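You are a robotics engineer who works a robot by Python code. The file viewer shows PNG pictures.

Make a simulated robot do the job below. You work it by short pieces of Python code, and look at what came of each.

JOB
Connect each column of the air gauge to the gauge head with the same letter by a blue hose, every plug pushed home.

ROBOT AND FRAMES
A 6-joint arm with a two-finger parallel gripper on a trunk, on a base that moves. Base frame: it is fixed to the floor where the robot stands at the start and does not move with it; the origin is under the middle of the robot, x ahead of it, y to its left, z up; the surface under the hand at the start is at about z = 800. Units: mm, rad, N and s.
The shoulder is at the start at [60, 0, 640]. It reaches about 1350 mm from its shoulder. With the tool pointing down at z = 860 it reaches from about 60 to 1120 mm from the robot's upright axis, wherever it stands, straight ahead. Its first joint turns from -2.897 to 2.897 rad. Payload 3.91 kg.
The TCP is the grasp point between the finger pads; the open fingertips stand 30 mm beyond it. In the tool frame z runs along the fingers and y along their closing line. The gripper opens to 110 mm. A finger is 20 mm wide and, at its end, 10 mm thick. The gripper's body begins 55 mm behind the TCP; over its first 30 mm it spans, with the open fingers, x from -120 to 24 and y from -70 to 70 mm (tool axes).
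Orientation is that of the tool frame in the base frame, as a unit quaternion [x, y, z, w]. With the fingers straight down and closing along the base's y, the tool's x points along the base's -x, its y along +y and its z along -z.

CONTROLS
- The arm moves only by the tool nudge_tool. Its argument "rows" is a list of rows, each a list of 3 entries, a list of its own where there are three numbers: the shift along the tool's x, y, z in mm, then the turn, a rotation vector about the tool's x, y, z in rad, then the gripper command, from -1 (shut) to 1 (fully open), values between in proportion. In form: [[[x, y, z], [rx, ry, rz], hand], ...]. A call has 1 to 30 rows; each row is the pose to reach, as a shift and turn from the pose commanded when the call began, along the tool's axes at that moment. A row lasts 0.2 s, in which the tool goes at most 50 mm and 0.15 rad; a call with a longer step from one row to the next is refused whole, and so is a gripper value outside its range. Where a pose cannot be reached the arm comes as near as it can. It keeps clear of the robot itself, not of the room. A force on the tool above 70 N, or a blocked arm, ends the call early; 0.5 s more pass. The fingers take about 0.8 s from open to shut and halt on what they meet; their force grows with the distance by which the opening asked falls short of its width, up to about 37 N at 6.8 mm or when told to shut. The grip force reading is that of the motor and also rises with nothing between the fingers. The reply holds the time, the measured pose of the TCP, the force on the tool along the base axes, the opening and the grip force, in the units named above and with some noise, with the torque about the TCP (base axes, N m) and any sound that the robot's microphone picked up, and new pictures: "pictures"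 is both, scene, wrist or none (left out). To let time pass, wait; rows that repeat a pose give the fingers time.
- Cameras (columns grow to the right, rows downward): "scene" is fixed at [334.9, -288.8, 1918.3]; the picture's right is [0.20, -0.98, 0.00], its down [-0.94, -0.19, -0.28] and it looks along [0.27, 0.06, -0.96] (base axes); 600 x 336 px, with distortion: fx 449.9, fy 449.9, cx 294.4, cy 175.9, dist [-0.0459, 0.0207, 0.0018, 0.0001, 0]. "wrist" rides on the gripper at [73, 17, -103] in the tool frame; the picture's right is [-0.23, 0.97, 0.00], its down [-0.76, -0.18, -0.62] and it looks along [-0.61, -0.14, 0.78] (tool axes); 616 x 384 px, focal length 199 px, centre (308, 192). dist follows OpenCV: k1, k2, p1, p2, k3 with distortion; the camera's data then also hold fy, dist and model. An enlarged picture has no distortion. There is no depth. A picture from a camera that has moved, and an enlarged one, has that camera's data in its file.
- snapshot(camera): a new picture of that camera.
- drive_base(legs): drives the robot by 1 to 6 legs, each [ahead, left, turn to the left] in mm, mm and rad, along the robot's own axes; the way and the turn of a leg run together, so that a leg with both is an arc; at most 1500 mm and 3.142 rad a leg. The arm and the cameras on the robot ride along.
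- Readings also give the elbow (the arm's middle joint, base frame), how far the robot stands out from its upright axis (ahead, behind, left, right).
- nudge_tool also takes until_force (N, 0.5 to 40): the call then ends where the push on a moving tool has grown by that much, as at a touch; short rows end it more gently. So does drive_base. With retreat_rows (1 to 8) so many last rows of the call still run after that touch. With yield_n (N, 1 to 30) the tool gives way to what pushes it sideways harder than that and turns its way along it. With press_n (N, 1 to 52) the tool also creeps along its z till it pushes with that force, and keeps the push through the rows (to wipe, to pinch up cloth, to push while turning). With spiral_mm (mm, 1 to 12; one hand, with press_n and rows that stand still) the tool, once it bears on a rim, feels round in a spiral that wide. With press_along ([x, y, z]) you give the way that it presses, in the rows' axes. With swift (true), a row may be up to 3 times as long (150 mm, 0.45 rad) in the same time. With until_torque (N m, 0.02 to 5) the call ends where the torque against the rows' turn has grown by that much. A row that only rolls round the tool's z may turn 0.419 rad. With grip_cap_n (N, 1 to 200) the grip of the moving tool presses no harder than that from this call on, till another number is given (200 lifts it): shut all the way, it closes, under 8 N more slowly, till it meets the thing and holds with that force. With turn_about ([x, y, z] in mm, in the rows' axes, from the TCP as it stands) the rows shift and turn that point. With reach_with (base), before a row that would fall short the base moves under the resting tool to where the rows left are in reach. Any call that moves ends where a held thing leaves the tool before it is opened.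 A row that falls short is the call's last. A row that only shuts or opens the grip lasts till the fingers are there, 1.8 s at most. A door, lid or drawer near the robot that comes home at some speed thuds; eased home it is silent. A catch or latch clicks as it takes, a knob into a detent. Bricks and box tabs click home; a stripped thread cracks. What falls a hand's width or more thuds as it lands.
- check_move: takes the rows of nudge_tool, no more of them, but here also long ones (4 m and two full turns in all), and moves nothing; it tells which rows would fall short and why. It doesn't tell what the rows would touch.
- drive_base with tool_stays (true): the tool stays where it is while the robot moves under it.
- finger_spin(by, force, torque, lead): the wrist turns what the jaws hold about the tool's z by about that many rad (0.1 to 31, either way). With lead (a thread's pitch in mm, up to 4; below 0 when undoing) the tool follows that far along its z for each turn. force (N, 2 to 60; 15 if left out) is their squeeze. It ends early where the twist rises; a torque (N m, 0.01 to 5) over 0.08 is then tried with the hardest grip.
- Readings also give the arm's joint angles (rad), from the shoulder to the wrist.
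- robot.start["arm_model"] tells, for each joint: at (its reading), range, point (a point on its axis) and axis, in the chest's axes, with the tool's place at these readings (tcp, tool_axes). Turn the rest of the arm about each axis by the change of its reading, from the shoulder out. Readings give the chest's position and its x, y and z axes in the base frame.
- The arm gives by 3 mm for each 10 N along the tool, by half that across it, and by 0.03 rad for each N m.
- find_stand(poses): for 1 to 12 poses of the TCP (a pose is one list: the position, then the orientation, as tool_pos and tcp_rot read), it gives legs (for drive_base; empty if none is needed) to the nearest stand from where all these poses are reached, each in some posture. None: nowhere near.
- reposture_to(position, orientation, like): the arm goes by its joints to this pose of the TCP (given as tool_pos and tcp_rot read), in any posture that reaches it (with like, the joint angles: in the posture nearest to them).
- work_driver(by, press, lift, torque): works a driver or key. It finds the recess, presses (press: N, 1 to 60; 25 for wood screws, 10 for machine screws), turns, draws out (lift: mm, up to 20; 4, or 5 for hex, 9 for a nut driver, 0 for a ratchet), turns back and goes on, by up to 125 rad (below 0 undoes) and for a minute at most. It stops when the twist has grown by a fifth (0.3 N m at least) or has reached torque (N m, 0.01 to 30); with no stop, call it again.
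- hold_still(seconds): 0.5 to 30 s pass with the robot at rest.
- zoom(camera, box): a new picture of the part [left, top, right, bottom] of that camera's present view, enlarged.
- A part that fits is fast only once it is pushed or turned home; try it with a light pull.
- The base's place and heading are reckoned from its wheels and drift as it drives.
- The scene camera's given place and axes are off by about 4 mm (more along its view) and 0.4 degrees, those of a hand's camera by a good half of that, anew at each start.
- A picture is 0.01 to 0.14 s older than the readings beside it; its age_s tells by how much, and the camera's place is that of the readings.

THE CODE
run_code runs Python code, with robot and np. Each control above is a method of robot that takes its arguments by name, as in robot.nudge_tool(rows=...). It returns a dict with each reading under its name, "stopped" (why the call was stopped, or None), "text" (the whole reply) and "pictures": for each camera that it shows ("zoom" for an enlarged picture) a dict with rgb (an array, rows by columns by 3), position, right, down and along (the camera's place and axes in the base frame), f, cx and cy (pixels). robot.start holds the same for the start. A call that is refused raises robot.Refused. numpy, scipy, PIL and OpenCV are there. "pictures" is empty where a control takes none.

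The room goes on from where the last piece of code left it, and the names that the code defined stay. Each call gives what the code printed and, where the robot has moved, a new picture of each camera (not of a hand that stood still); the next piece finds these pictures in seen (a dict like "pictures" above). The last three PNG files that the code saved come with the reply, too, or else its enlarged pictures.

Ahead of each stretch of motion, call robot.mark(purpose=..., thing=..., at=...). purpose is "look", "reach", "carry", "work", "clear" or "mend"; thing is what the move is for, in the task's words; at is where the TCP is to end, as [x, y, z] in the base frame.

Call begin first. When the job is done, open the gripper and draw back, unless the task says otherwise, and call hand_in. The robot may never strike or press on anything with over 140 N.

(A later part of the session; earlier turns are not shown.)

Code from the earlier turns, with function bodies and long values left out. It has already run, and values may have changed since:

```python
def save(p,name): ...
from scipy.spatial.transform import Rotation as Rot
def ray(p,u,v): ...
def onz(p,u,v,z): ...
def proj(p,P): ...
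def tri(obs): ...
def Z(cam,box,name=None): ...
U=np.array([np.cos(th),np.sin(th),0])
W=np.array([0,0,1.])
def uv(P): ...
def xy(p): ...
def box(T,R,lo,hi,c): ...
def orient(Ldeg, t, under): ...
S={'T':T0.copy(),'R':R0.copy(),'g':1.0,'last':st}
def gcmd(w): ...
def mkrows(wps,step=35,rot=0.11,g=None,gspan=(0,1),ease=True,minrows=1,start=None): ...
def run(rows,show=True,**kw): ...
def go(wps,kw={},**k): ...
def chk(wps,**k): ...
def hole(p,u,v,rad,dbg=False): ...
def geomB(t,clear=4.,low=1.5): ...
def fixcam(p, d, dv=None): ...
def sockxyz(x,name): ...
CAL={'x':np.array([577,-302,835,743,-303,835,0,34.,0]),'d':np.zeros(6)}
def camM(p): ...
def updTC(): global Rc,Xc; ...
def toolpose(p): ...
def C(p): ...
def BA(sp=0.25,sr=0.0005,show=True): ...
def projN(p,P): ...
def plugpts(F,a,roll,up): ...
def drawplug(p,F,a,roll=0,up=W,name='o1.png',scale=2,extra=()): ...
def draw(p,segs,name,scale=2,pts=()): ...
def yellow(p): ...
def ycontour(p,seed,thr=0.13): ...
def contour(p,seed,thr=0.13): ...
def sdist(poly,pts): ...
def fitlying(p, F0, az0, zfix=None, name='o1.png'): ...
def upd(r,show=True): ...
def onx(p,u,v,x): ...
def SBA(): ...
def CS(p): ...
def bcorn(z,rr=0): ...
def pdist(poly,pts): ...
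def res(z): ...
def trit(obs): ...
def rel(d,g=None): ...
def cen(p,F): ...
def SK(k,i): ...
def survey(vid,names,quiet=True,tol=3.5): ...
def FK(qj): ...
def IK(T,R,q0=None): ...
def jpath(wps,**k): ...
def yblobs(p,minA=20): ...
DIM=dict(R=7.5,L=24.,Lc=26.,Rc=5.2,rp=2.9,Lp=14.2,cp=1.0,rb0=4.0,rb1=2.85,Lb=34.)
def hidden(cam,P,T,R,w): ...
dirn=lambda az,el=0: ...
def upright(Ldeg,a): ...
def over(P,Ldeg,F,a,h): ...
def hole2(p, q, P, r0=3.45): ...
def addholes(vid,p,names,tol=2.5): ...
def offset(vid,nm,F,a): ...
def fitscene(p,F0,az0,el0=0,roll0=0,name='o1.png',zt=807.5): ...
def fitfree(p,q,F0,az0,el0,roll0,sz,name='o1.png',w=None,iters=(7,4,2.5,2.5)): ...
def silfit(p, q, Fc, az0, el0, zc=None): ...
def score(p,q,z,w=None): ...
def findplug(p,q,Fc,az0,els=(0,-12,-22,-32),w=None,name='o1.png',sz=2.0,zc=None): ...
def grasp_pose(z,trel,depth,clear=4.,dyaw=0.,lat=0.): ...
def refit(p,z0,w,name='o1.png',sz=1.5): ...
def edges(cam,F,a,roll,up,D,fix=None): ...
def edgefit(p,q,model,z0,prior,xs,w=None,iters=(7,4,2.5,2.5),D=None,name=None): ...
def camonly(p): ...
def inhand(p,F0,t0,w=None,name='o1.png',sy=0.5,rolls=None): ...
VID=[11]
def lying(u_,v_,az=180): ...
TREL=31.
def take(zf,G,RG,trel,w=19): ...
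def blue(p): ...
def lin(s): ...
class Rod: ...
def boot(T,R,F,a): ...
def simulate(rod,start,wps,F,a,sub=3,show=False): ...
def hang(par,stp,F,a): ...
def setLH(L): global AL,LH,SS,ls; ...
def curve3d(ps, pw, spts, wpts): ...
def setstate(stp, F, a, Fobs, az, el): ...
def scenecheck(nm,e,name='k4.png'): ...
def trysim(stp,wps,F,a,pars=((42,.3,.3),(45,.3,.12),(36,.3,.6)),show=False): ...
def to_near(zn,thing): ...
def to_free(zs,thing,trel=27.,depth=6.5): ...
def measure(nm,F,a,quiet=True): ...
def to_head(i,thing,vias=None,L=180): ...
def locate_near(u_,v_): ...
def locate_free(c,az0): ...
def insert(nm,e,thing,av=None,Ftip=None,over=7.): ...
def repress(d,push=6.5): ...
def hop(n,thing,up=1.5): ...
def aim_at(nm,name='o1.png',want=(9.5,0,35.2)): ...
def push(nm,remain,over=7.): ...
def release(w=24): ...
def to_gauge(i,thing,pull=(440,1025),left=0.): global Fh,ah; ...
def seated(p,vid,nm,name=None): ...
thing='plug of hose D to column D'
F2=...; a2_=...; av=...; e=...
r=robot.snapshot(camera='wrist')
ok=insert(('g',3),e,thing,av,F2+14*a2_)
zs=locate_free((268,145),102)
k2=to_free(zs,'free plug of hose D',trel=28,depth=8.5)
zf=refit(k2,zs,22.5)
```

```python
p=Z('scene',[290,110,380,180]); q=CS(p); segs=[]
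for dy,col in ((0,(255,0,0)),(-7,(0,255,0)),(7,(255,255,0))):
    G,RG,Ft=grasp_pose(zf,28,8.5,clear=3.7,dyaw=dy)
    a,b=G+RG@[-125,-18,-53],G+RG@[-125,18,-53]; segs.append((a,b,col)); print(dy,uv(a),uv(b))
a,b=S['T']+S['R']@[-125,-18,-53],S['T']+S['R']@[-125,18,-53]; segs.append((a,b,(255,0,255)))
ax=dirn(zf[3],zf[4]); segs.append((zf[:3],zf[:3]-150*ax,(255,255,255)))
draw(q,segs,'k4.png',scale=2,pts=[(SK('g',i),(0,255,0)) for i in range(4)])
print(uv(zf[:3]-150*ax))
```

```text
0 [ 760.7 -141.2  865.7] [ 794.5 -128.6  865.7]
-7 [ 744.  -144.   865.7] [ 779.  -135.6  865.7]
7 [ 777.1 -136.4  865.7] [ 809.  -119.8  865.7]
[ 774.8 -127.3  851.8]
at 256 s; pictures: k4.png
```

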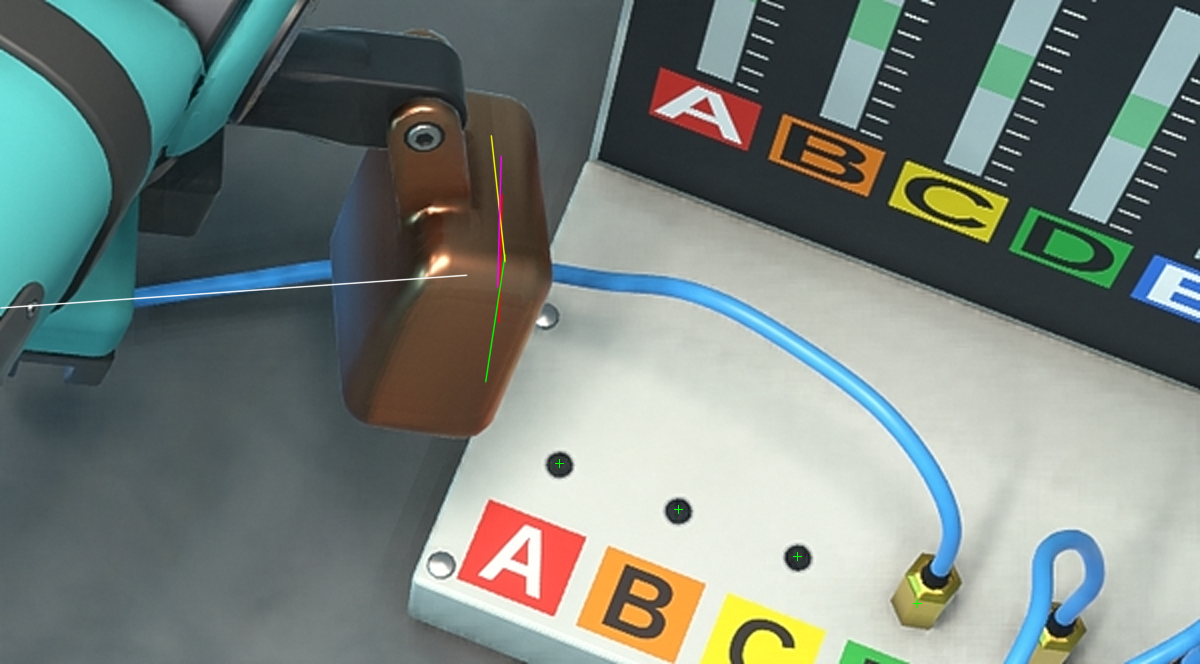

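```python
G,RG,Ft=grasp_pose(zf,28,8.7,clear=3.7,dyaw=-6)
print(uv(G),uv(G-S['T']),'tips',[uv(G+RG@[x,0,30])[2].round(1) for x in(-10,10)])
def take(zf,G,RG,trel,w=19):
    n=max(3,int(np.ceil(np.linalg.norm(G-S['T'])/6)))
    dR=(Rot.from_matrix(S['R']).inv()*Rot.from_matrix(RG)).as_rotvec(); d=G-S['T']; rows=[]
    g=gcmd(w) if w else S['g']
    for i in range(n):
        f=(i+1)/n; fl=min(1,(i+1)/(n*0.5))
        rows.append([(S['R'].T@np.r_[d[:2]*fl,d[2]*f]).round(2).tolist(),(dR*fl).round(5).tolist(),g])
    r=run(rows,until_force=6,pictures='wrist')
    p=Z('wrist',[252,114,372,189]); z=refit(p,zf,r['grip_width'],name='o2.png')
    Fi=S['R'].T@(z[:3]-S['T']); ai=S['R'].T@dirn(z[3],z[4]); t=np.arctan2(ai[2],ai[0])
    cl=(Fi-[10,0,30])@ai; dp=(Fi-[-10,0,30])@[np.sin(t),0,-np.cos(t)]; my=(Fi-13*ai)[1]
    print(' before closing: F',Fi,'mid y %.1f trel %.1f clear %.1f depth %.1f'%(my,np.degrees(t),cl,dp))
    if r['stopped'] or abs(my)>3.5 or cl<0.8 or cl>6.5 or dp<2.5: print('NOT CLOSED'); return None
    adj=(S['R']@ai)*(cl-3.5) if abs(cl-3.5)>1.0 else np.zeros(3)
    if abs(my)>1.2: adj=adj+S['R'][:,1]*my
    r=run([rel(adj,-1)],pictures='wrist')
    F0=Fi-S['R'].T@adj
    p=Z('wrist',[252,114,372,189]); return inhand(p,F0,np.degrees(t))
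res_=take(zf,G,RG,28,w=None)
```

```text
[730.8 -10.7 837. ] [  2.2  -1.8 -33.9] tips [np.float64(805.7), np.float64(809.4)]
t 257.5 uv [730.4 -10.5 834.1] (rd [-0.1 -1.1  0.6] ) F [ 0.2  0.9 -0.4] w 22.4 gf 0.1 J [0.284, 0.192, 0.0, 1.784, 0.194, 1.234, 1.157] stop None
face [724.4   7.4 806.2] az/el/roll [110.3 -17.5 -11.4] res 0.27 141
 before closing: F [13.1 -1.3 31. ] mid y -0.0 trel 28.8 clear 3.2 depth 10.3
t 258.0 uv [730.6 -10.9 833.8] (rd [ 0.  -0.4  0.4] ) F [0.6 0.  0.8] w 13.0 gf 37.1 J [0.286, 0.194, 0.0, 1.784, 0.195, 1.236, 1.155] stop None
F [13.96 -0.07 30.85] pitch/yaw/roll [ 28.46  -0.16 -13.43] clear 3.9 depth 10.7 tip [26.27 -0.11 37.52] spread [0.02 0.   0.04] res 0.23 94
at 258 s; pictures: scene, wrist, o2.png, o1.png
```

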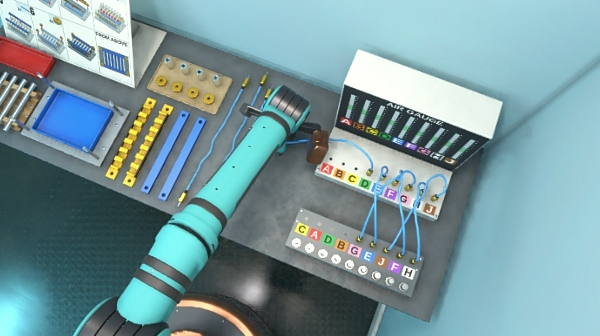

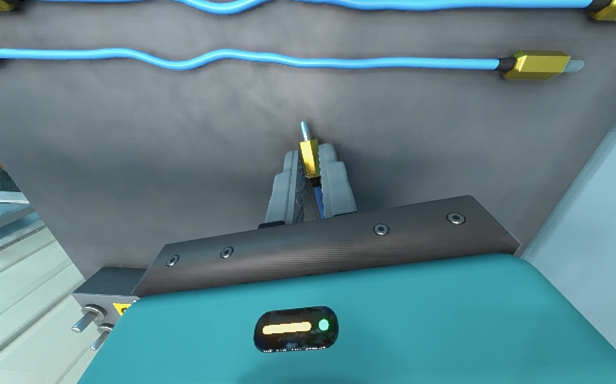

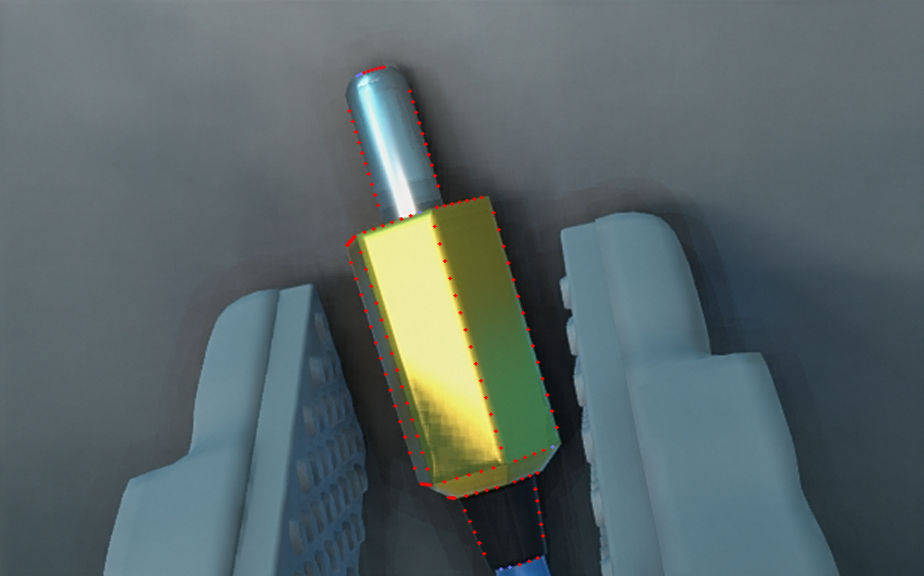

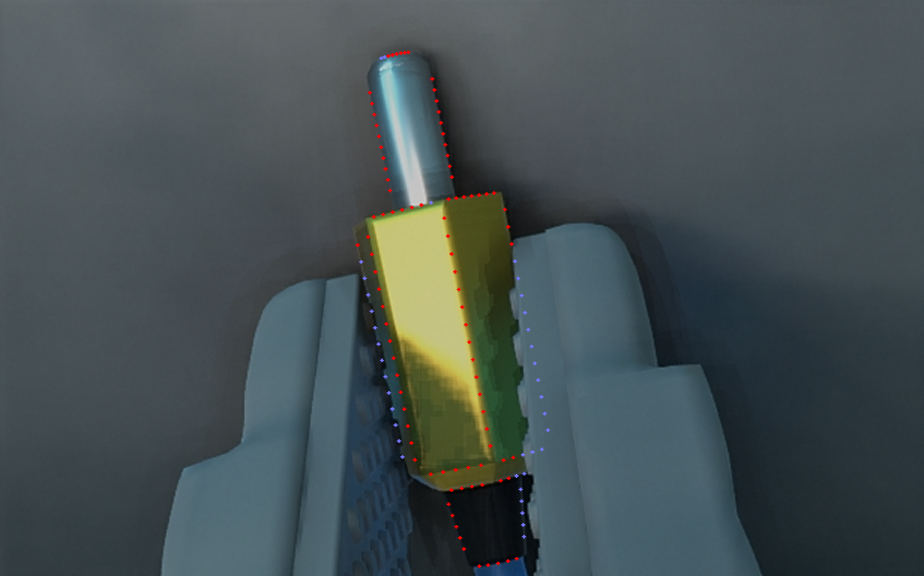

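```python
Fh,ah,zh=res_; thing='free plug of hose D to head D'
to_head(2,thing)
print(S['last']['stopped'],S['last']['grip_width'])
if not S['last']['stopped']:
    F2,a2_,e,av=measure(('h',2),Fh,ah); scenecheck(('h',2),e)
```

```text
n 21 min [ 0.28 -0.29  1.73 -0.4   0.26 -1.81] max [0.86 0.2  2.34 1.48 1.3  1.16] maxstep [0.08 0.05 0.06 0.59 0.14 0.67]
t 263.0 uv [ 556.7 -237.8  887.5] (rd [-1.9  1.  -0.9] ) F [ 0.4 -0.7 -0.1] w 12.9 gf 37.1 J [0.862, -0.236, 0.0, 2.347, 1.487, 0.574, -1.822] stop None
  rows 21 err [ 1.7 -0.6  0.9] mrad [-2.  -4.6 -7.3]
[]
None 12.9
dv [-0.74  0.37  0.03] [('h', 0), ('h', 1)]
F [14.16 -0.09 30.93] pitch/yaw/roll [ 28.32   0.06 -11.56] clear 4.1 depth 10.6 tip [26.49 -0.07 37.57] spread [0.01 0.   0.01] res 0.29 109
 tip moved in hand [0.2 0.  0. ]
 old:tip-socket uv [ 1.09 -0.47 11.49] in L,y [-1.09 -0.46] axis [  0.26  -0.12 -57.3 ]
 new:tip-socket uv [ 1.03 -0.44 11.27] in L,y [-1.03 -0.42] axis [  0.13   0.11 -57.3 ]
at 263 s; pictures: scene, wrist, o1.png, k4.png
```

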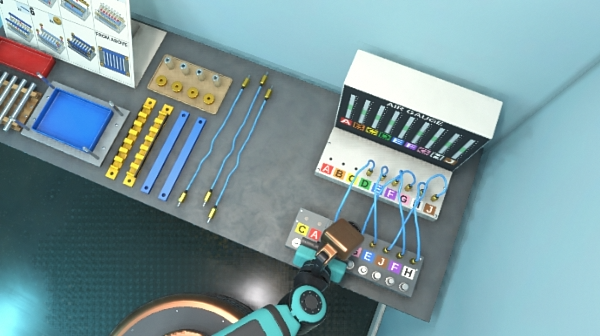

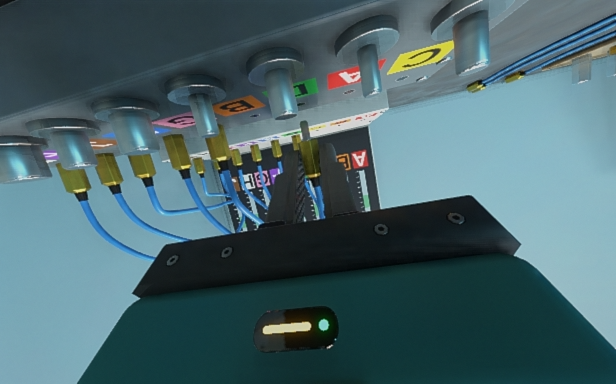

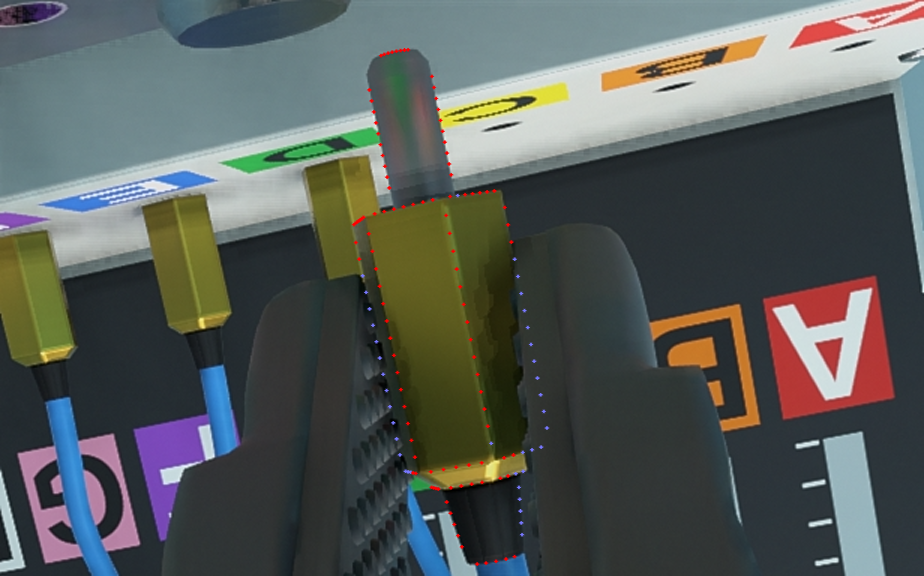

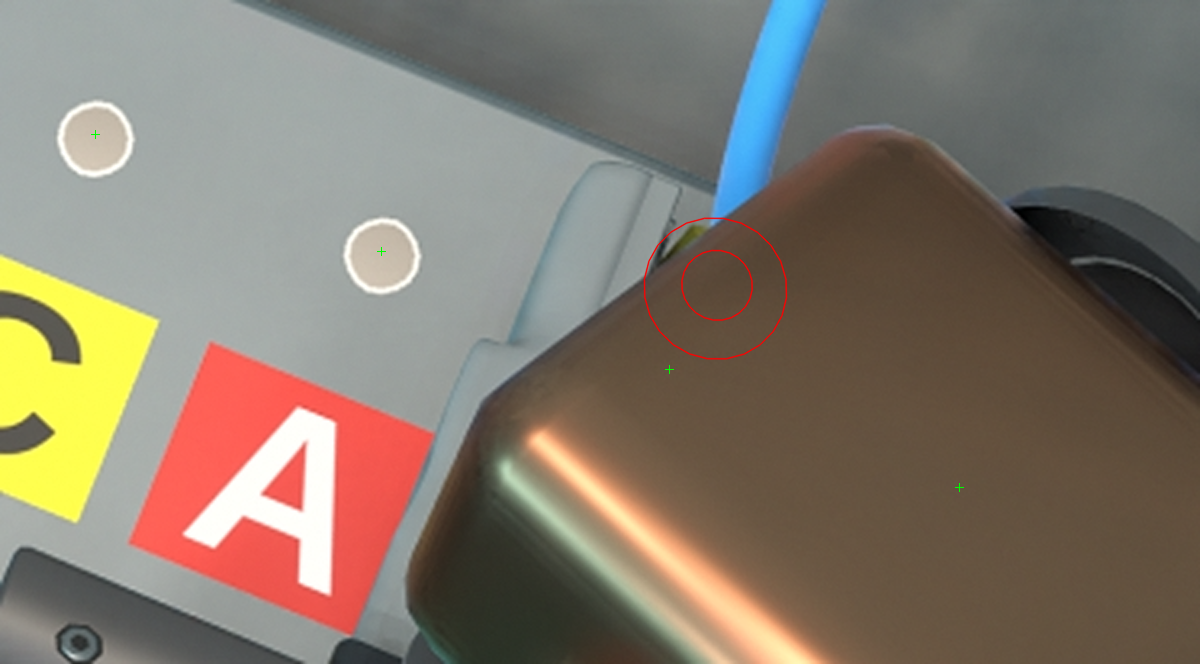

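```python
vid=VID[0]-1; q=C(S['w'])
for nm,nme in ((('h',5),'c1.png'),(('g',3),'c2.png')):
    c=proj(q,sockxyz(CAL['x'],nm)+W*12); h=30 if nm[0]=='h' else 20
    p=Z('wrist',[c[0]-1.6*h,c[1]-h,c[0]+1.6*h,c[1]+h]); seated(p,vid,nm,name=nme)
ok=insert(('h',2),e-0.5*U,thing,av,F2+14*a2_); print(ok)
zn=locate_near(489,55)
```

```text
('h', 5) face above plate -0.22 (score 0.83) | next 1.37 (0.48)
('g', 3) face above plate -0.31 (score 0.54) | next 1.70 (0.42)
t 264.7 uv [ 554.6 -236.   871.3] (rd [-0.8 -0.7  0.3] ) F [3.5 0.2 4.2] w 12.9 gf 36.8 J [0.864, -0.223, 0.0, 2.37, 1.555, 0.576, -1.899] stop None
 entered by 4.9
t 266.0 uv [ 555.1 -236.7  860.7] (rd [-1.5 -0.5  1.7] ) F [-0.3  0.5 17.6] w 12.9 gf 37.2 J [0.864, -0.211, 0.0, 2.384, 1.604, 0.578, -1.955] stop None
 left -1.5 snap True ['heard: snap']
t 266.8 uv [ 556.1 -236.8  861.9] (rd [-1.3  1.2  0.2] ) F [-2.1  0.8 -2.8] w 12.9 gf 36.8 J [0.862, -0.213, 0.0, 2.379, 1.562, 0.571, -1.913] stop None
 pull 2.8 N, rose 1.1 []
True
  cand 0.552 0.38 [489.1  55.4 807.4] [179.8  -1.    0.7]
  cand 0.455 0.24 [489.1  55.4 807.4] [179.8  -1.1  29.5]
  cand 0.455 0.24 [489.1  55.4 807.4] [179.8  -1.1 -30.5]
face [489.1  55.5 807.3] az/el/roll [179.9  -0.7   0.7] res 0.34 141
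at 267 s; pictures: scene, wrist, c1.png, c2.png, k5.png
```

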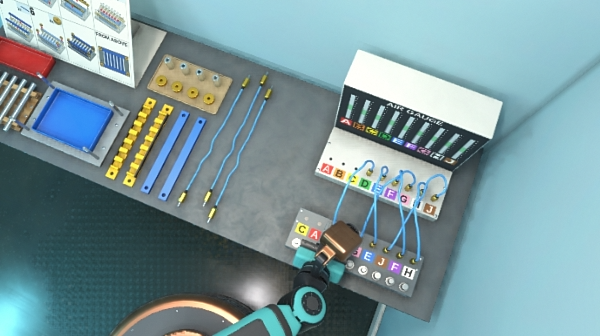

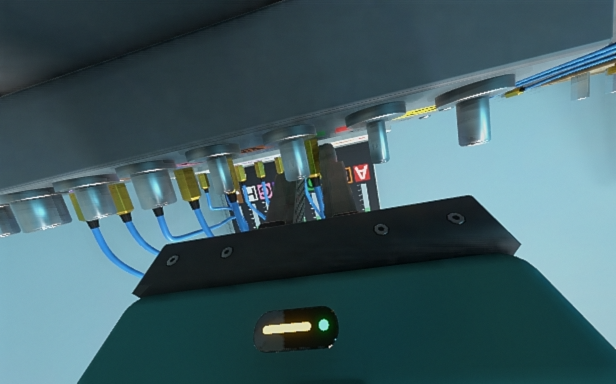

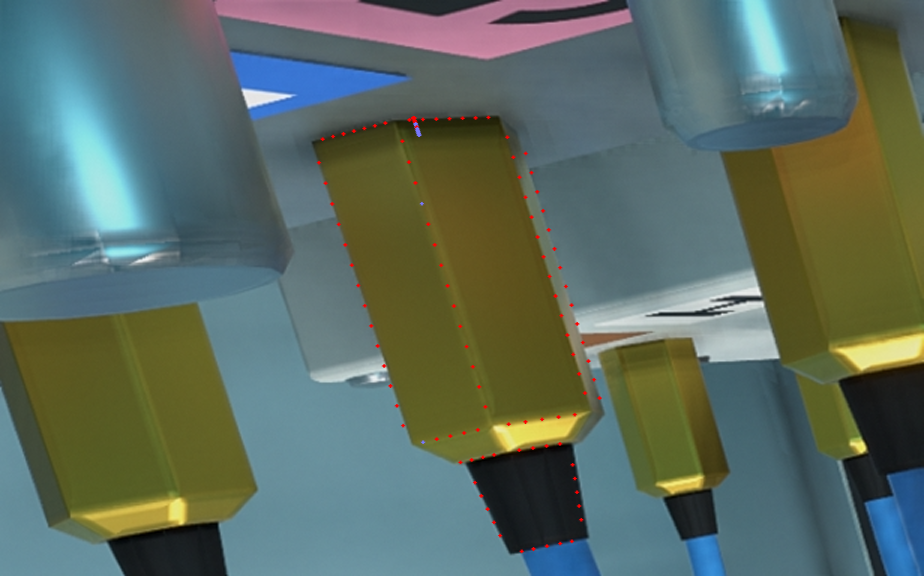

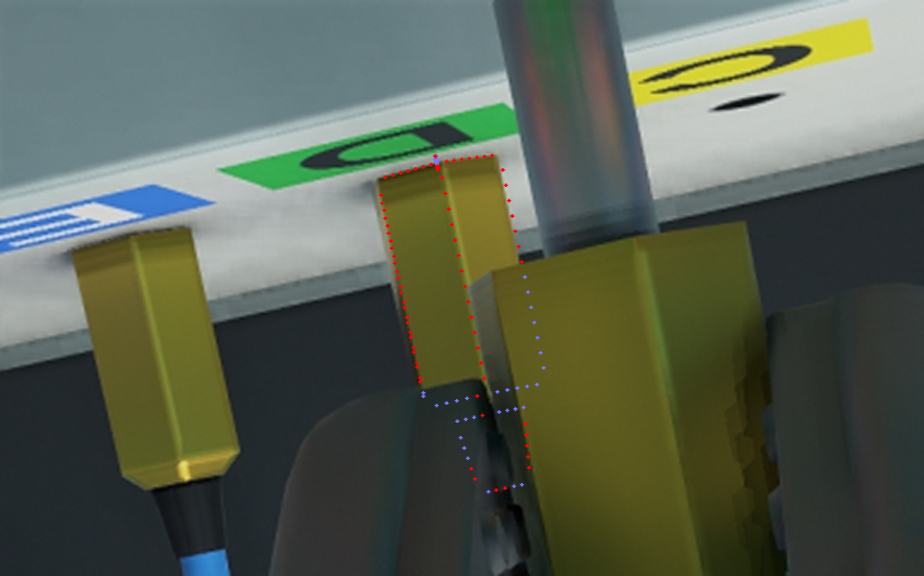

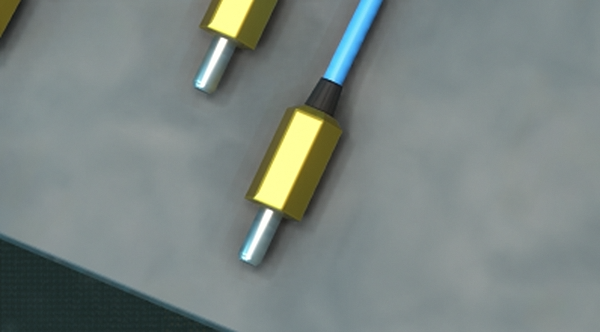

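```python
zf=to_near(zn,'near plug of the hose for C')
p=Z('scene',[295,135,455,275],'k4.png')
```

```text
t 271.5 uv [513.9  55.3 857.6] (rd [ 0.8 -0.9  1. ] ) F [-0.6 -0.5 -0.6] w 22.2 gf 0.0 J [0.117, 0.0, 0.0, 2.019, 0.038, 1.655, 0.07] stop None
  rows 18 err [-2.7 -0.2 -0. ] mrad [ 0.2 -2.4  5. ]
face [489.2  56.1 805.6] az/el/roll [180.4  -2.5  -3.5] res 0.32 132
at 271 s; pictures: scene, wrist, k2.png, k4.png
```

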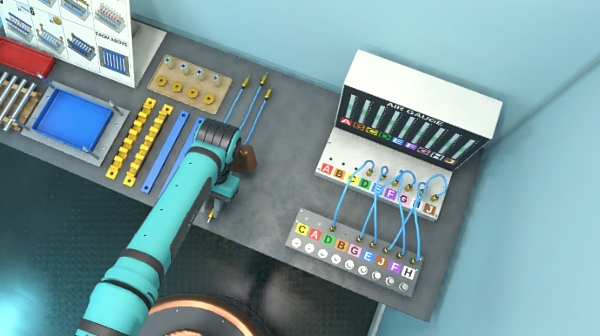

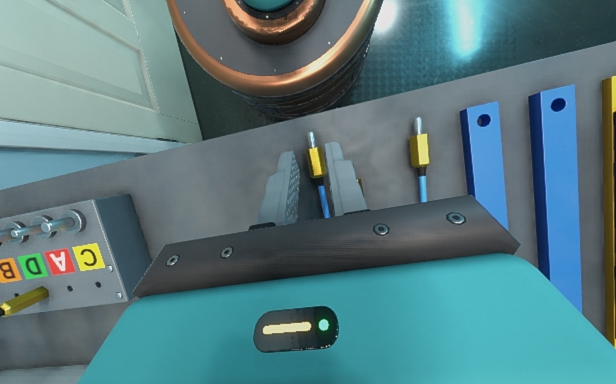

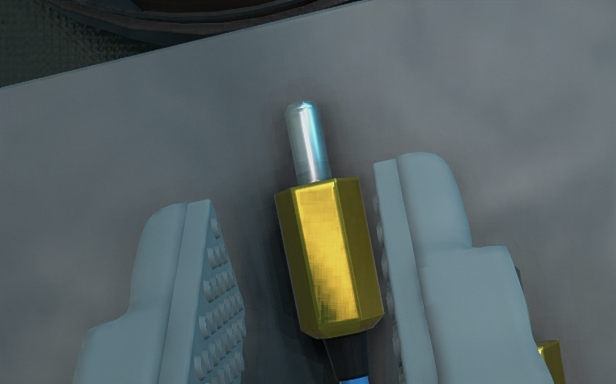

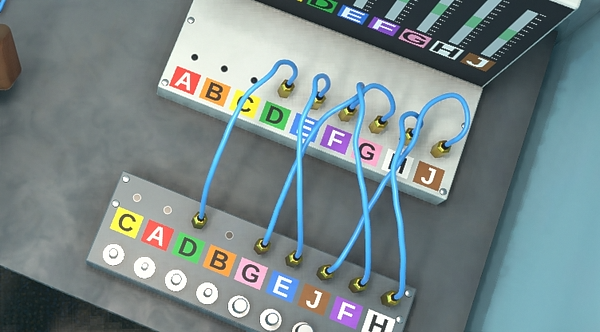

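```python
p=Z('wrist',[252,112,372,187]); z0=np.r_[zn[:4],0,0]; z0[2]=807.2
zf=refit(p,z0,22.5,name=None,sz=0.3)
G,RG,Ft=grasp_pose(np.r_[zf[:4],0,0],TREL,4.8,clear=3.7); print(uv(G),'tips',[uv(G+RG@[x,0,30])[2].round(1) for x in(-10,10)],'housing',uv(G+RG@[-125,0,-53]))
res_=take(zf,G,RG,TREL,w=None)
```

```text
face [489.1  56.2 806.6] az/el/roll [180.2  -0.7  -3.7] res 0.32 129
[516.9  56.3 832.6] tips [np.float64(801.8), np.float64(812.1)] housing [651.3  56.8 813.7]
t 273.2 uv [514.6  55.5 832.1] (rd [ 2.  -0.8  1.1] ) F [ 0.5  0.1 -0.2] w 22.2 gf 0.0 J [0.117, 0.021, 0.0, 2.047, 0.04, 1.607, 0.066] stop None
face [487.6  56.1 806. ] az/el/roll [180.   -0.3  -3.5] res 0.28 133
 before closing: F [ 9.8  0.6 36.3] mid y 0.6 trel 31.1 clear 3.1 depth 4.8
t 273.7 uv [514.6  55.1 832.1] (rd [ 1.9 -0.7  1. ] ) F [ 0.   0.4 -0.5] w 13.6 gf 37.0 J [0.119, 0.021, 0.0, 2.047, 0.04, 1.609, 0.066] stop None
F [ 9.84 -0.1  36.23] pitch/yaw/roll [30.99  0.35  1.26] clear 3.1 depth 4.9 tip [21.84 -0.02 43.43] spread [0.61 0.1  0.83] res 0.19 102
at 274 s; pictures: scene, wrist, o2.png, o1.png
```

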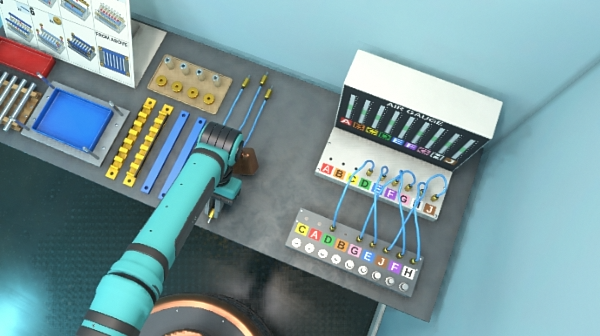

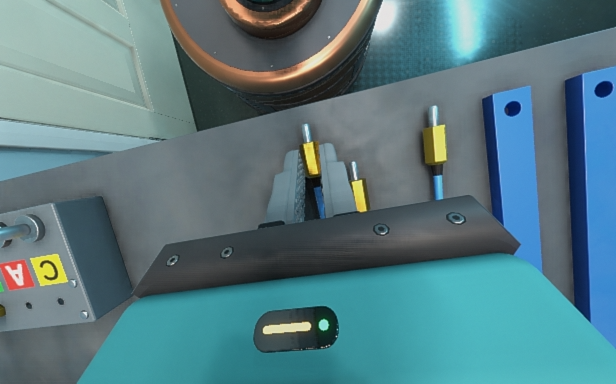

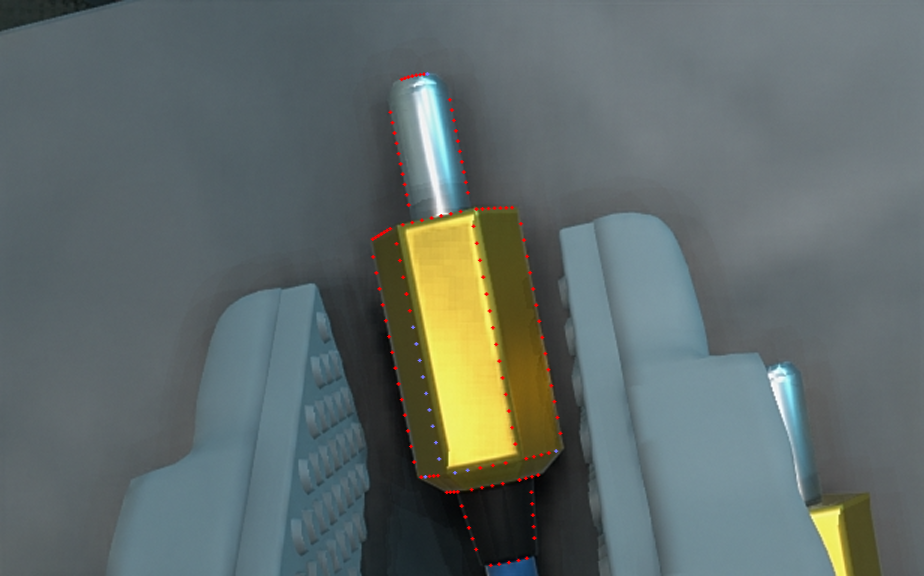

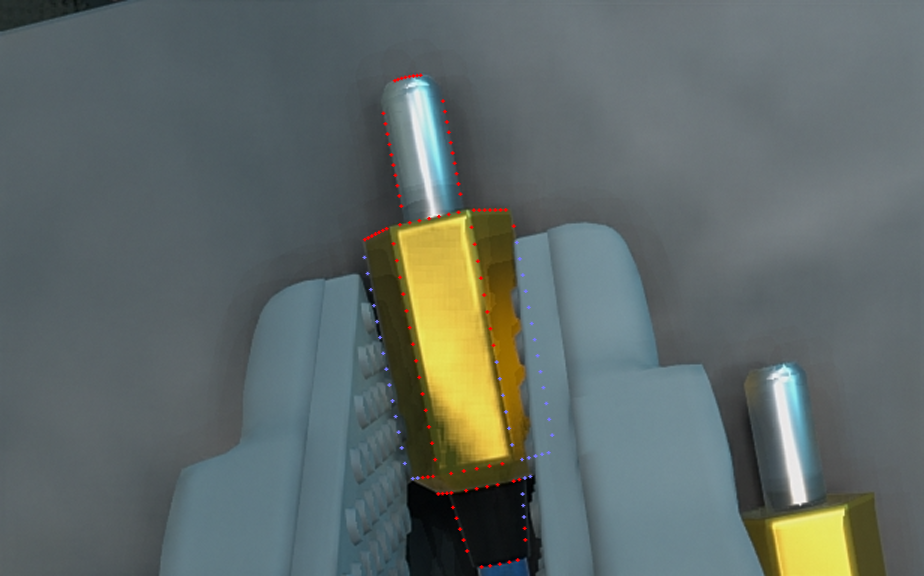

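```python
Fh,ah,zh=res_; thing='plug of hose C to column C'
to_gauge(2,thing,pull=(440,1025),left=15)
print(S['last']['stopped'],S['last']['grip_width'])
if not S['last']['stopped']:
    F2,a2_,e,av=measure(('g',2),Fh,ah)
```

```text
model [712.  34. 807. 103. -18.]
rows 31
t 277.8 uv [ 591.8 -120.9  949.2] (rd [0.1 1.  1.1] ) F [ 0.9 -0.1 -0.1] w 13.6 gf 37.2 J [0.515, -0.136, 0.0, 1.946, 0.23, 1.157, -0.956] stop None
  rows 18 err [1.8 0.9 1.2] mrad [-3.6 -0.4  0.2]
n 15 min [ 0.38 -0.13  1.95 -1.4   0.5  -0.92] max [0.51 0.02 2.08 0.3  1.12 1.72] maxstep [0.02 0.02 0.02 0.26 0.1  0.29]
t 281.8 uv [ 725.2 -218.6  886.7] (rd [-1.9  1.2 -0.6] ) F [0.1 0.8 0.7] w 13.6 gf 37.2 J [0.382, 0.014, 0.0, 2.087, -1.386, 0.529, 1.703] stop None
  rows 15 err [ 2.4 -0.7  0.8] mrad [-0.1  4.8  0.6]
[]
None 13.6
dv [-0.42  0.34 -0.  ] [('g', 0), ('g', 1), ('g', 2)]
F [10.12 -0.09 36.01] pitch/yaw/roll [30.73 -0.08 -0.51] clear 3.2 depth 5.1 tip [22.15 -0.11 43.16] spread [0.   0.   0.01] res 0.23 106
 tip moved in hand [ 0.3 -0.1 -0.3]
 old:tip-socket uv [ 1.69 -0.32 10.04] in L,y [-1.4  0.9] axis [ -0.28   0.08 -57.3 ]
 new:tip-socket uv [ 1.35 -0.1   9.92] in L,y [-1.01  0.81] axis [ -0.77  -0.03 -57.29]
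at 282 s; pictures: scene, wrist, o1.png
```

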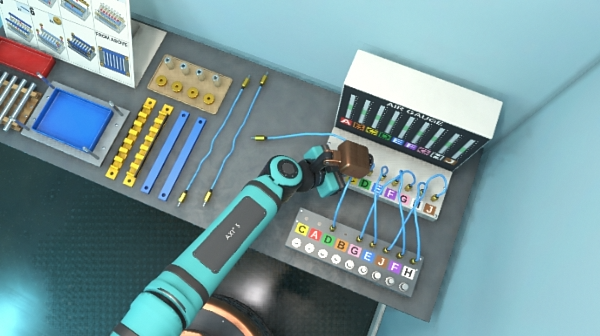

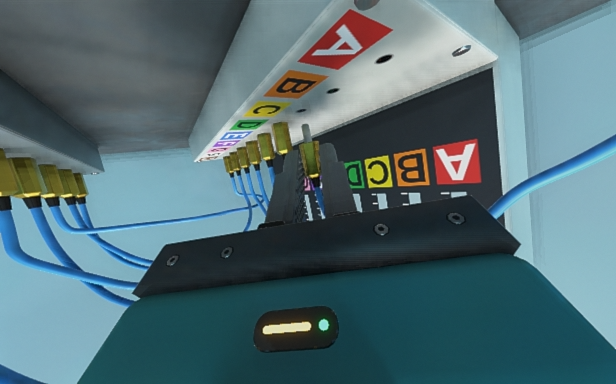

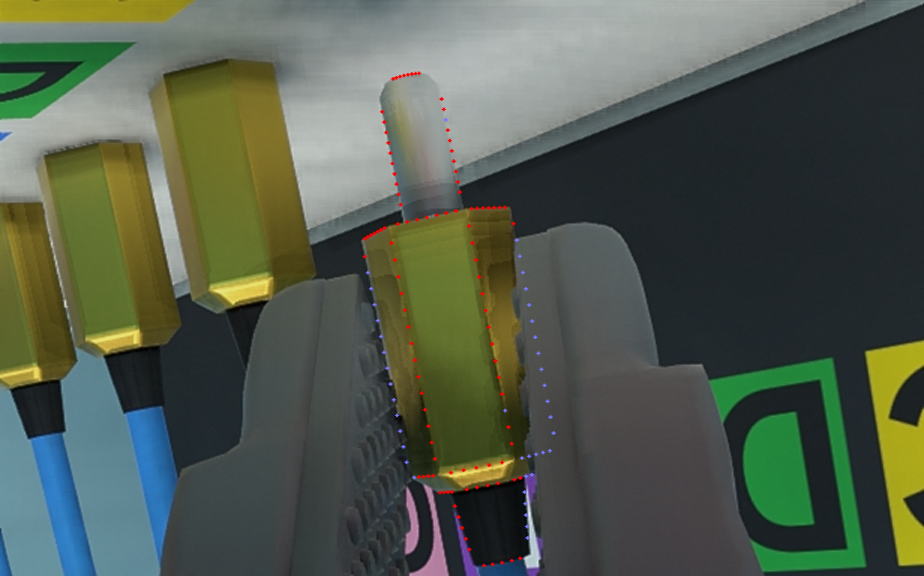

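```python
vid=VID[0]-1; q=C(S['w'])
for nm,nme in ((('h',2),'c1.png'),):
    c=proj(q,sockxyz(CAL['x'],nm)+W*12); print(c)
ok=insert(('g',2),e,thing,av,F2+14*a2_); print(ok)
zs=locate_free((259,138),103)
```

```text
[-203.5  144.5]
t 283.4 uv [ 723.1 -219.1  872.3] (rd [-0.2  2.5 -0.5] ) F [-0.7 -1.   2.4] w 13.6 gf 37.1 J [0.38, 0.024, 0.0, 2.105, -1.436, 0.529, 1.759] stop None
 entered by 4.4
t 284.6 uv [ 722.7 -217.4  862.2] (rd [-0.1  0.3 -0.8] ) F [-1.8  0.  15.3] w 13.6 gf 37.0 J [0.379, 0.035, 0.0, 2.121, -1.501, 0.531, 1.831] stop None
 left -0.6 snap True ['heard: snap']
t 285.4 uv [ 722.9 -218.1  862.1] (rd [0.2 0.7 0.4] ) F [-4.5  0.6 -4.6] w 13.6 gf 37.6 J [0.38, 0.033, 0.0, 2.112, -1.445, 0.525, 1.773] stop None
 pull 4.6 N, rose -0.1 []
True
  cand 0.483 0.73 [728.4  34.1 809.4] [113.4 -16.7   6.5]
  cand 0.482 0.73 [728.4  34.1 809.4] [113.4 -16.7   6.6]
  cand 0.482 0.68 [729.5  34.  811.1] [109.8 -19.8  -3. ]
face [728.2  34.  809.4] az/el/roll [114.2 -17.    7.1] res 0.90 118
FREE [728.7  34.3 808. ] [114.5 -16.9   7.3]
at 285 s; pictures: scene, wrist, k1.png
```

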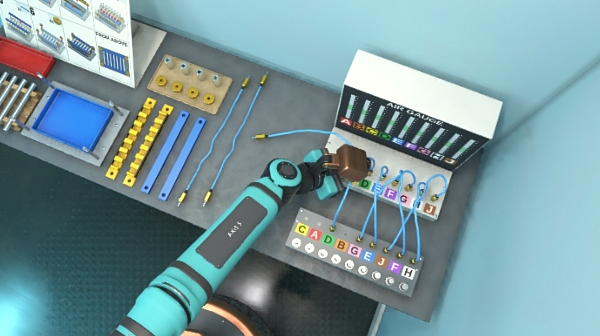

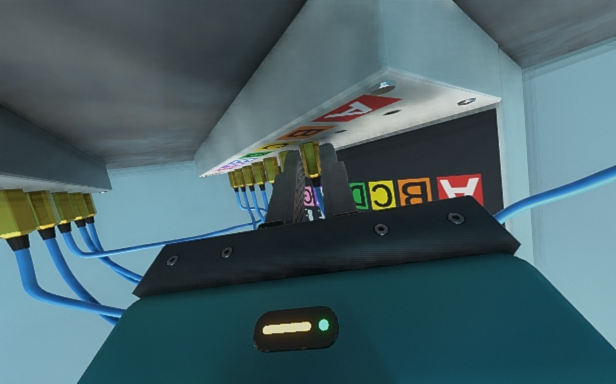

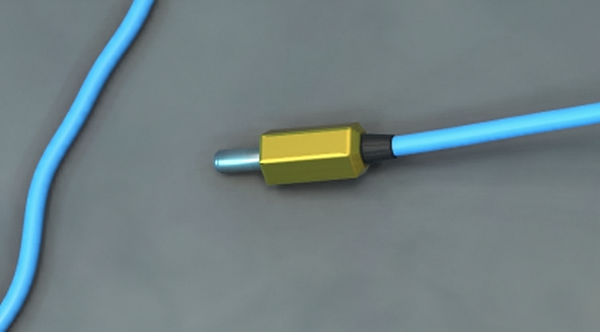

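```python
p=Z('scene',[237,122,282,154]); q=CS(p); out=[]
for ro in (-30,-20,-10,0,10,20):
    z0=zs.copy(); z0[3]=np.radians(111); z0[5]=np.radians(ro)
    z,md,n=edgefit(p,q,lambda z:(z[:3],dirn(z[3],z[4]),z[5],W,DIM),z0,lambda z:np.r_[(z[2]-807.8)/.3,(z[4]+.3)/.1,(z[5]-z0[5])/.3],[1,1,3,.03,.05,.05],iters=(5,3,2.5))
    out.append((md,n,z)); print(ro,round(md,2),n,uv(z[:3]),np.degrees(z[3:]))
```

```text
-30 0.73 142 [728.6  34.4 807.8] [112.  -16.  -42.4]
-20 0.78 136 [728.6  34.4 807.8] [112.3 -16.2 -41.3]
-10 0.73 101 [728.6  34.4 807.8] [112.1 -16.1   0.9]
0 0.51 118 [729.1  34.7 807.8] [111.5 -15.9   7.1]
10 0.43 115 [729.1  34.7 807.8] [111.6 -15.9   7. ]
20 0.7 144 [728.7  34.4 807.8] [111.9 -16.   17.5]
at 285 s; pictures: 553_zoom.png
```

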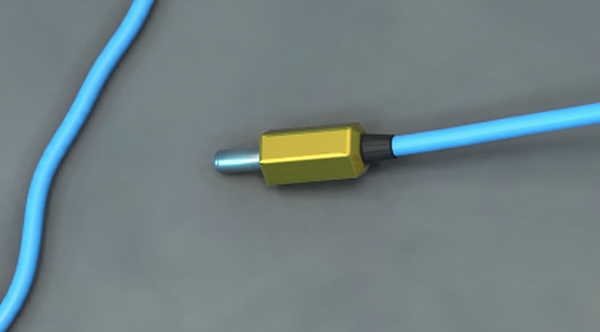

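```python
zs=out[-1][2].copy(); zs[5]=np.radians(12)
k2=to_free(zs,'free plug of hose C',trel=28,depth=8.5)
zf=refit(k2,zs,22.5)
```

```text
G [735.8  16.7 836.9] housing [ 785.5 -107.   862.8] tips [np.float64(805.5), np.float64(809.6)]
n 15 min [ 0.18 -0.07  1.71 -1.47  0.53  1.08] max [0.37 0.2  2.14 0.2  1.32 1.8 ] maxstep [0.03 0.05 0.07 0.22 0.1  0.18]
t 290.0 uv [733.7  19.  868.8] (rd [0.  0.1 0.7] ) F [-0.   0.1 -0.7] w 22.6 gf 0.2 J [0.243, 0.187, 0.0, 1.728, 0.201, 1.314, 1.079] stop None
  rows 15 err [-2.1  2.3  2. ] mrad [ 2.8 -1.8  2.8]
face [731.6  36.2 806.1] az/el/roll [112.5 -16.2  -0.9] res 0.32 130
at 290 s; pictures: scene, wrist, k2.png, o1.png
```

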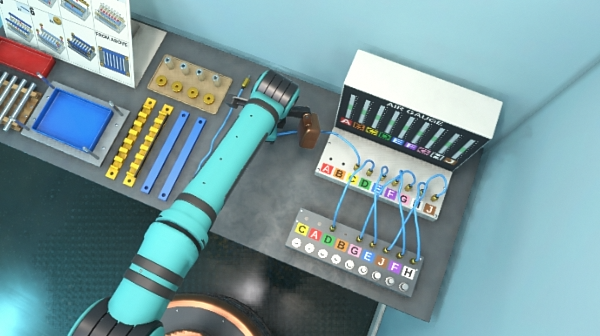

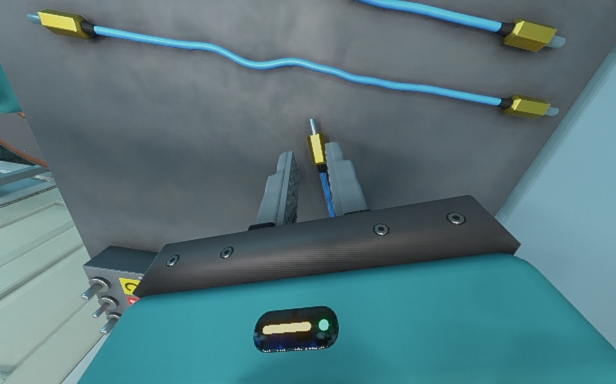

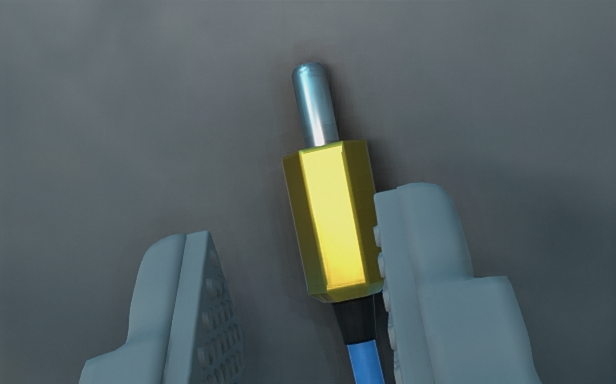

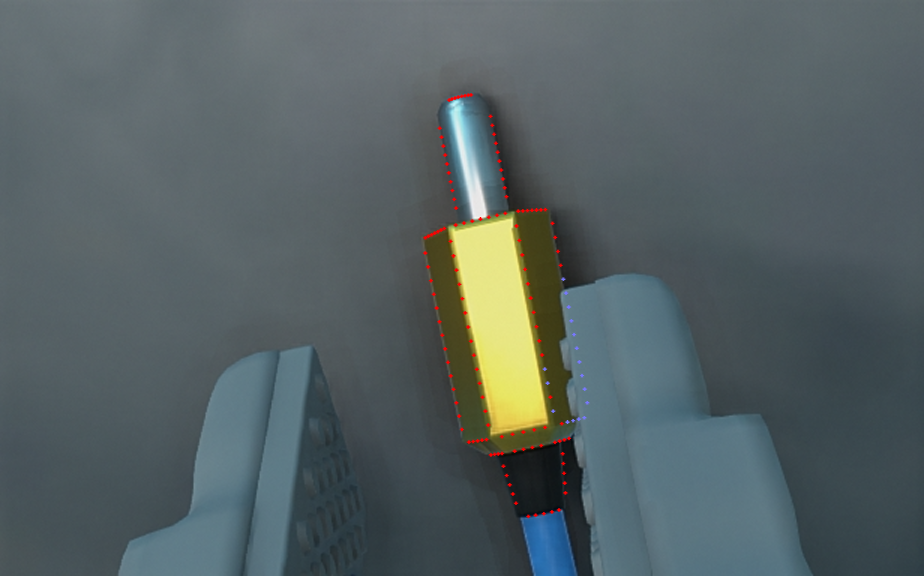

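```python
G,RG,Ft=grasp_pose(zf,28,8.3,clear=3.7,dyaw=-6)
print(uv(G),uv(G-S['T']),'tips',[uv(G+RG@[x,0,30])[2].round(1) for x in(-10,10)])
res_=take(zf,G,RG,28,w=None)
```

```text
[738.4  18.3 835.5] [  4.7  -0.8 -33.3] tips [np.float64(804.1), np.float64(808.2)]
t 291.8 uv [737.3  18.8 834.4] (rd [ 1.  -0.5  1.3] ) F [-0.3  0.5 -0.7] w 22.6 gf 0.1 J [0.244, 0.204, 0.0, 1.768, 0.206, 1.241, 1.161] stop None
face [730.4  36.8 805.6] az/el/roll [112.1 -14.9  -4.8] res 0.21 130
 before closing: F [12.9 -1.6 32.2] mid y -0.3 trel 26.9 clear 3.7 depth 8.4
t 292.4 uv [738.3  19.  835.1] (rd [ 0.1 -2.4 -0.1] ) F [-0.8  1.   0.3] w 13.2 gf 36.5 J [0.244, 0.206, 0.0, 1.766, 0.206, 1.243, 1.161] stop None
F [12.67 -0.23 31.59] pitch/yaw/roll [26.18 -0.76 -4.2 ] clear 3.1 depth 8.6 tip [25.23 -0.41 37.77] spread [0.01 0.01 0.01] res 0.17 93
at 292 s; pictures: scene, wrist, o2.png, o1.png
```

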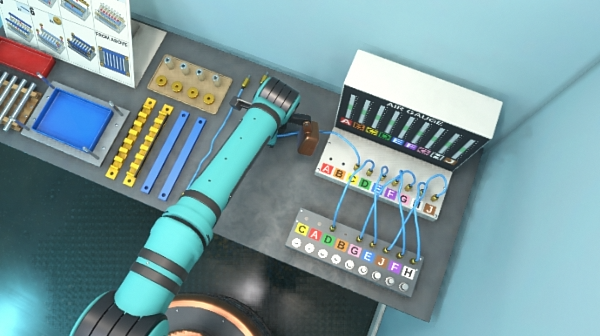

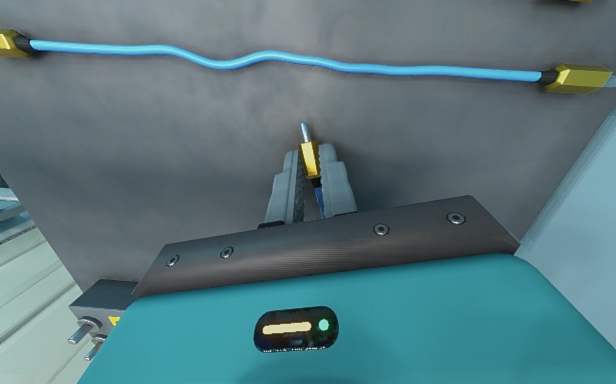

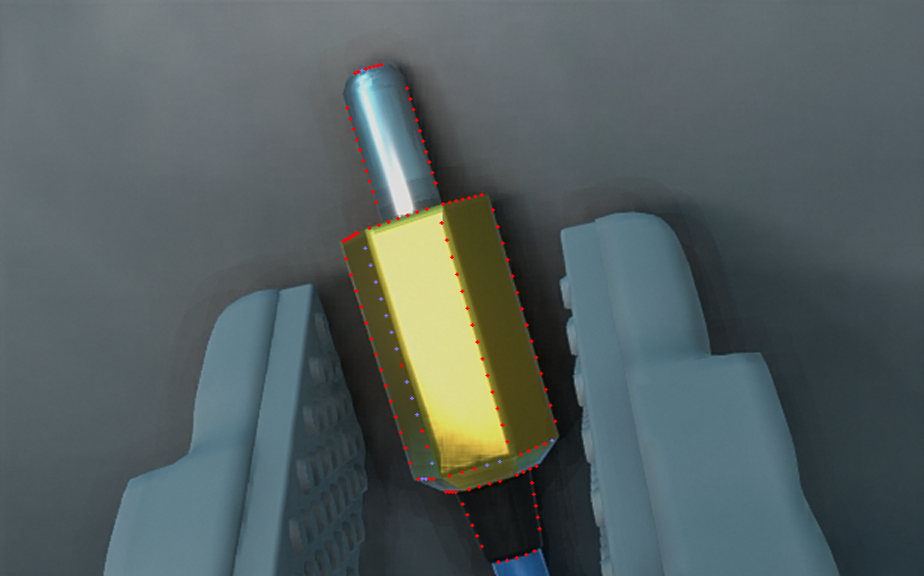

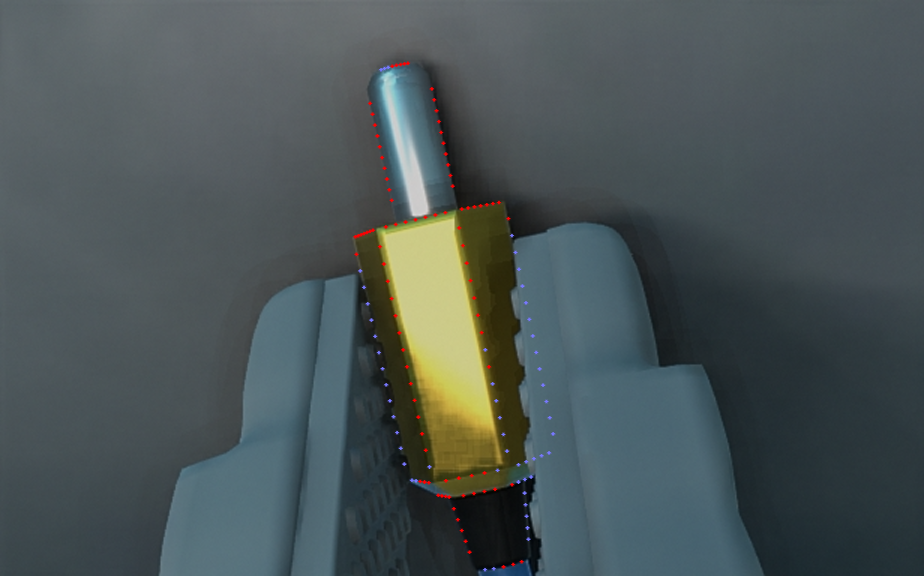

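```python
Fh,ah,zh=res_; thing='free plug of hose C to head C'
T,R=S['T'].copy(),S['R'].copy()
for L in (180,186):
  Th,Rh=over(SK('h',0),L,Fh,ah,10.5)
  for vias in ([(xy([636,-70,922]),orient(145,32,True)),(Th+xy([4,15,22]),orient(L-4,60,True))],
             [(xy([636,-70,922]),orient(150,20,True)),(Th+xy([8,22,26]),orient(L+2,52,True))],
             [(xy([636,-70,922]),orient(158,20,True)),(Th+xy([8,22,26]),orient(L+6,52,True))]):
    wp=[(T+xy([-4,-4,36]),R)]+vias+[(Th,Rh)]; print(L,end=' '); jpath(wp,step=25,rot=0.12)
```

```text
180 n 21 min [ 0.21 -0.34  1.72 -0.45  0.24 -1.87] max [0.72 0.21 2.42 1.62 1.31 1.17] maxstep [0.08 0.05 0.06 0.63 0.13 0.69]
180 n 21 min [ 0.24 -0.32  1.72 -0.18  0.46 -1.87] max [0.72 0.21 2.42 1.62 1.31 1.17] maxstep [0.06 0.05 0.05 0.31 0.1  0.32]
180 n 23 min [ 0.24 -0.31  1.72 -0.13  0.48 -1.87] max [0.72 0.21 2.42 1.62 1.32 1.17] maxstep [0.06 0.04 0.05 0.25 0.09 0.26]
186 n 21 min [ 0.21 -0.33  1.72 -0.44  0.29 -1.87] max [0.77 0.21 2.4  1.55 1.31 1.17] maxstep [0.08 0.05 0.06 0.52 0.12 0.6 ]
186 n 22 min [ 0.24 -0.3   1.72 -0.18  0.58 -1.87] max [0.77 0.21 2.4  1.55 1.31 1.17] maxstep [0.06 0.04 0.05 0.25 0.09 0.27]
186 n 24 min [ 0.24 -0.29  1.72 -0.13  0.61 -1.87] max [0.77 0.21 2.4  1.55 1.32 1.17] maxstep [0.06 0.04 0.05 0.21 0.08 0.26]
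at 292 s; pictures: none, as the robot has not moved
```

```python
Th,Rh=over(SK('h',0),180,Fh,ah,10.5)
to_head(0,thing,vias=[(xy([636,-70,922]),orient(151,20,True)),(Th+xy([8,22,26]),orient(182,52,True))])
print(S['last']['stopped'],S['last']['grip_width'])
if not S['last']['stopped']:
    F2,a2_,e,av=measure(('h',0),Fh,ah); scenecheck(('h',0),e)
```

```text
n 21 min [ 0.24 -0.32  1.72 -0.17  0.46 -1.87] max [0.72 0.21 2.42 1.62 1.31 1.17] maxstep [0.06 0.05 0.05 0.32 0.1  0.32]
t 297.4 uv [ 553.1 -170.1  884.9] (rd [-1.1 -0.7  0.6] ) F [-0.1 -0.2 -0.2] w 13.2 gf 37.1 J [0.728, -0.307, 0.0, 2.419, 1.606, 0.475, -1.857] stop None
  rows 21 err [ 0.5 -0.7 -0.1] mrad [-4.3  3.5 -1.9]
[]
None 13.2
dv [-0.24 -0.44  0.24] [('h', 0), ('h', 1), ('h', 3)]
F [12.75 -0.13 31.56] pitch/yaw/roll [26.16 -0.   -3.05] clear 3.2 depth 8.6 tip [25.32 -0.13 37.74] spread [0. 0. 0.] res 0.18 105
 tip moved in hand [ 0.1  0.3 -0. ]
 old:tip-socket uv [ 0.07 -1.56 10.58] in L,y [-0.07 -1.47] axis [ -0.2  -0.2 -57.3]
 new:tip-socket uv [ 0.   -1.28 10.52] in L,y [-0.   -1.19] axis [ -0.22   0.56 -57.3 ]
at 297 s; pictures: scene, wrist, o1.png, k4.png
```

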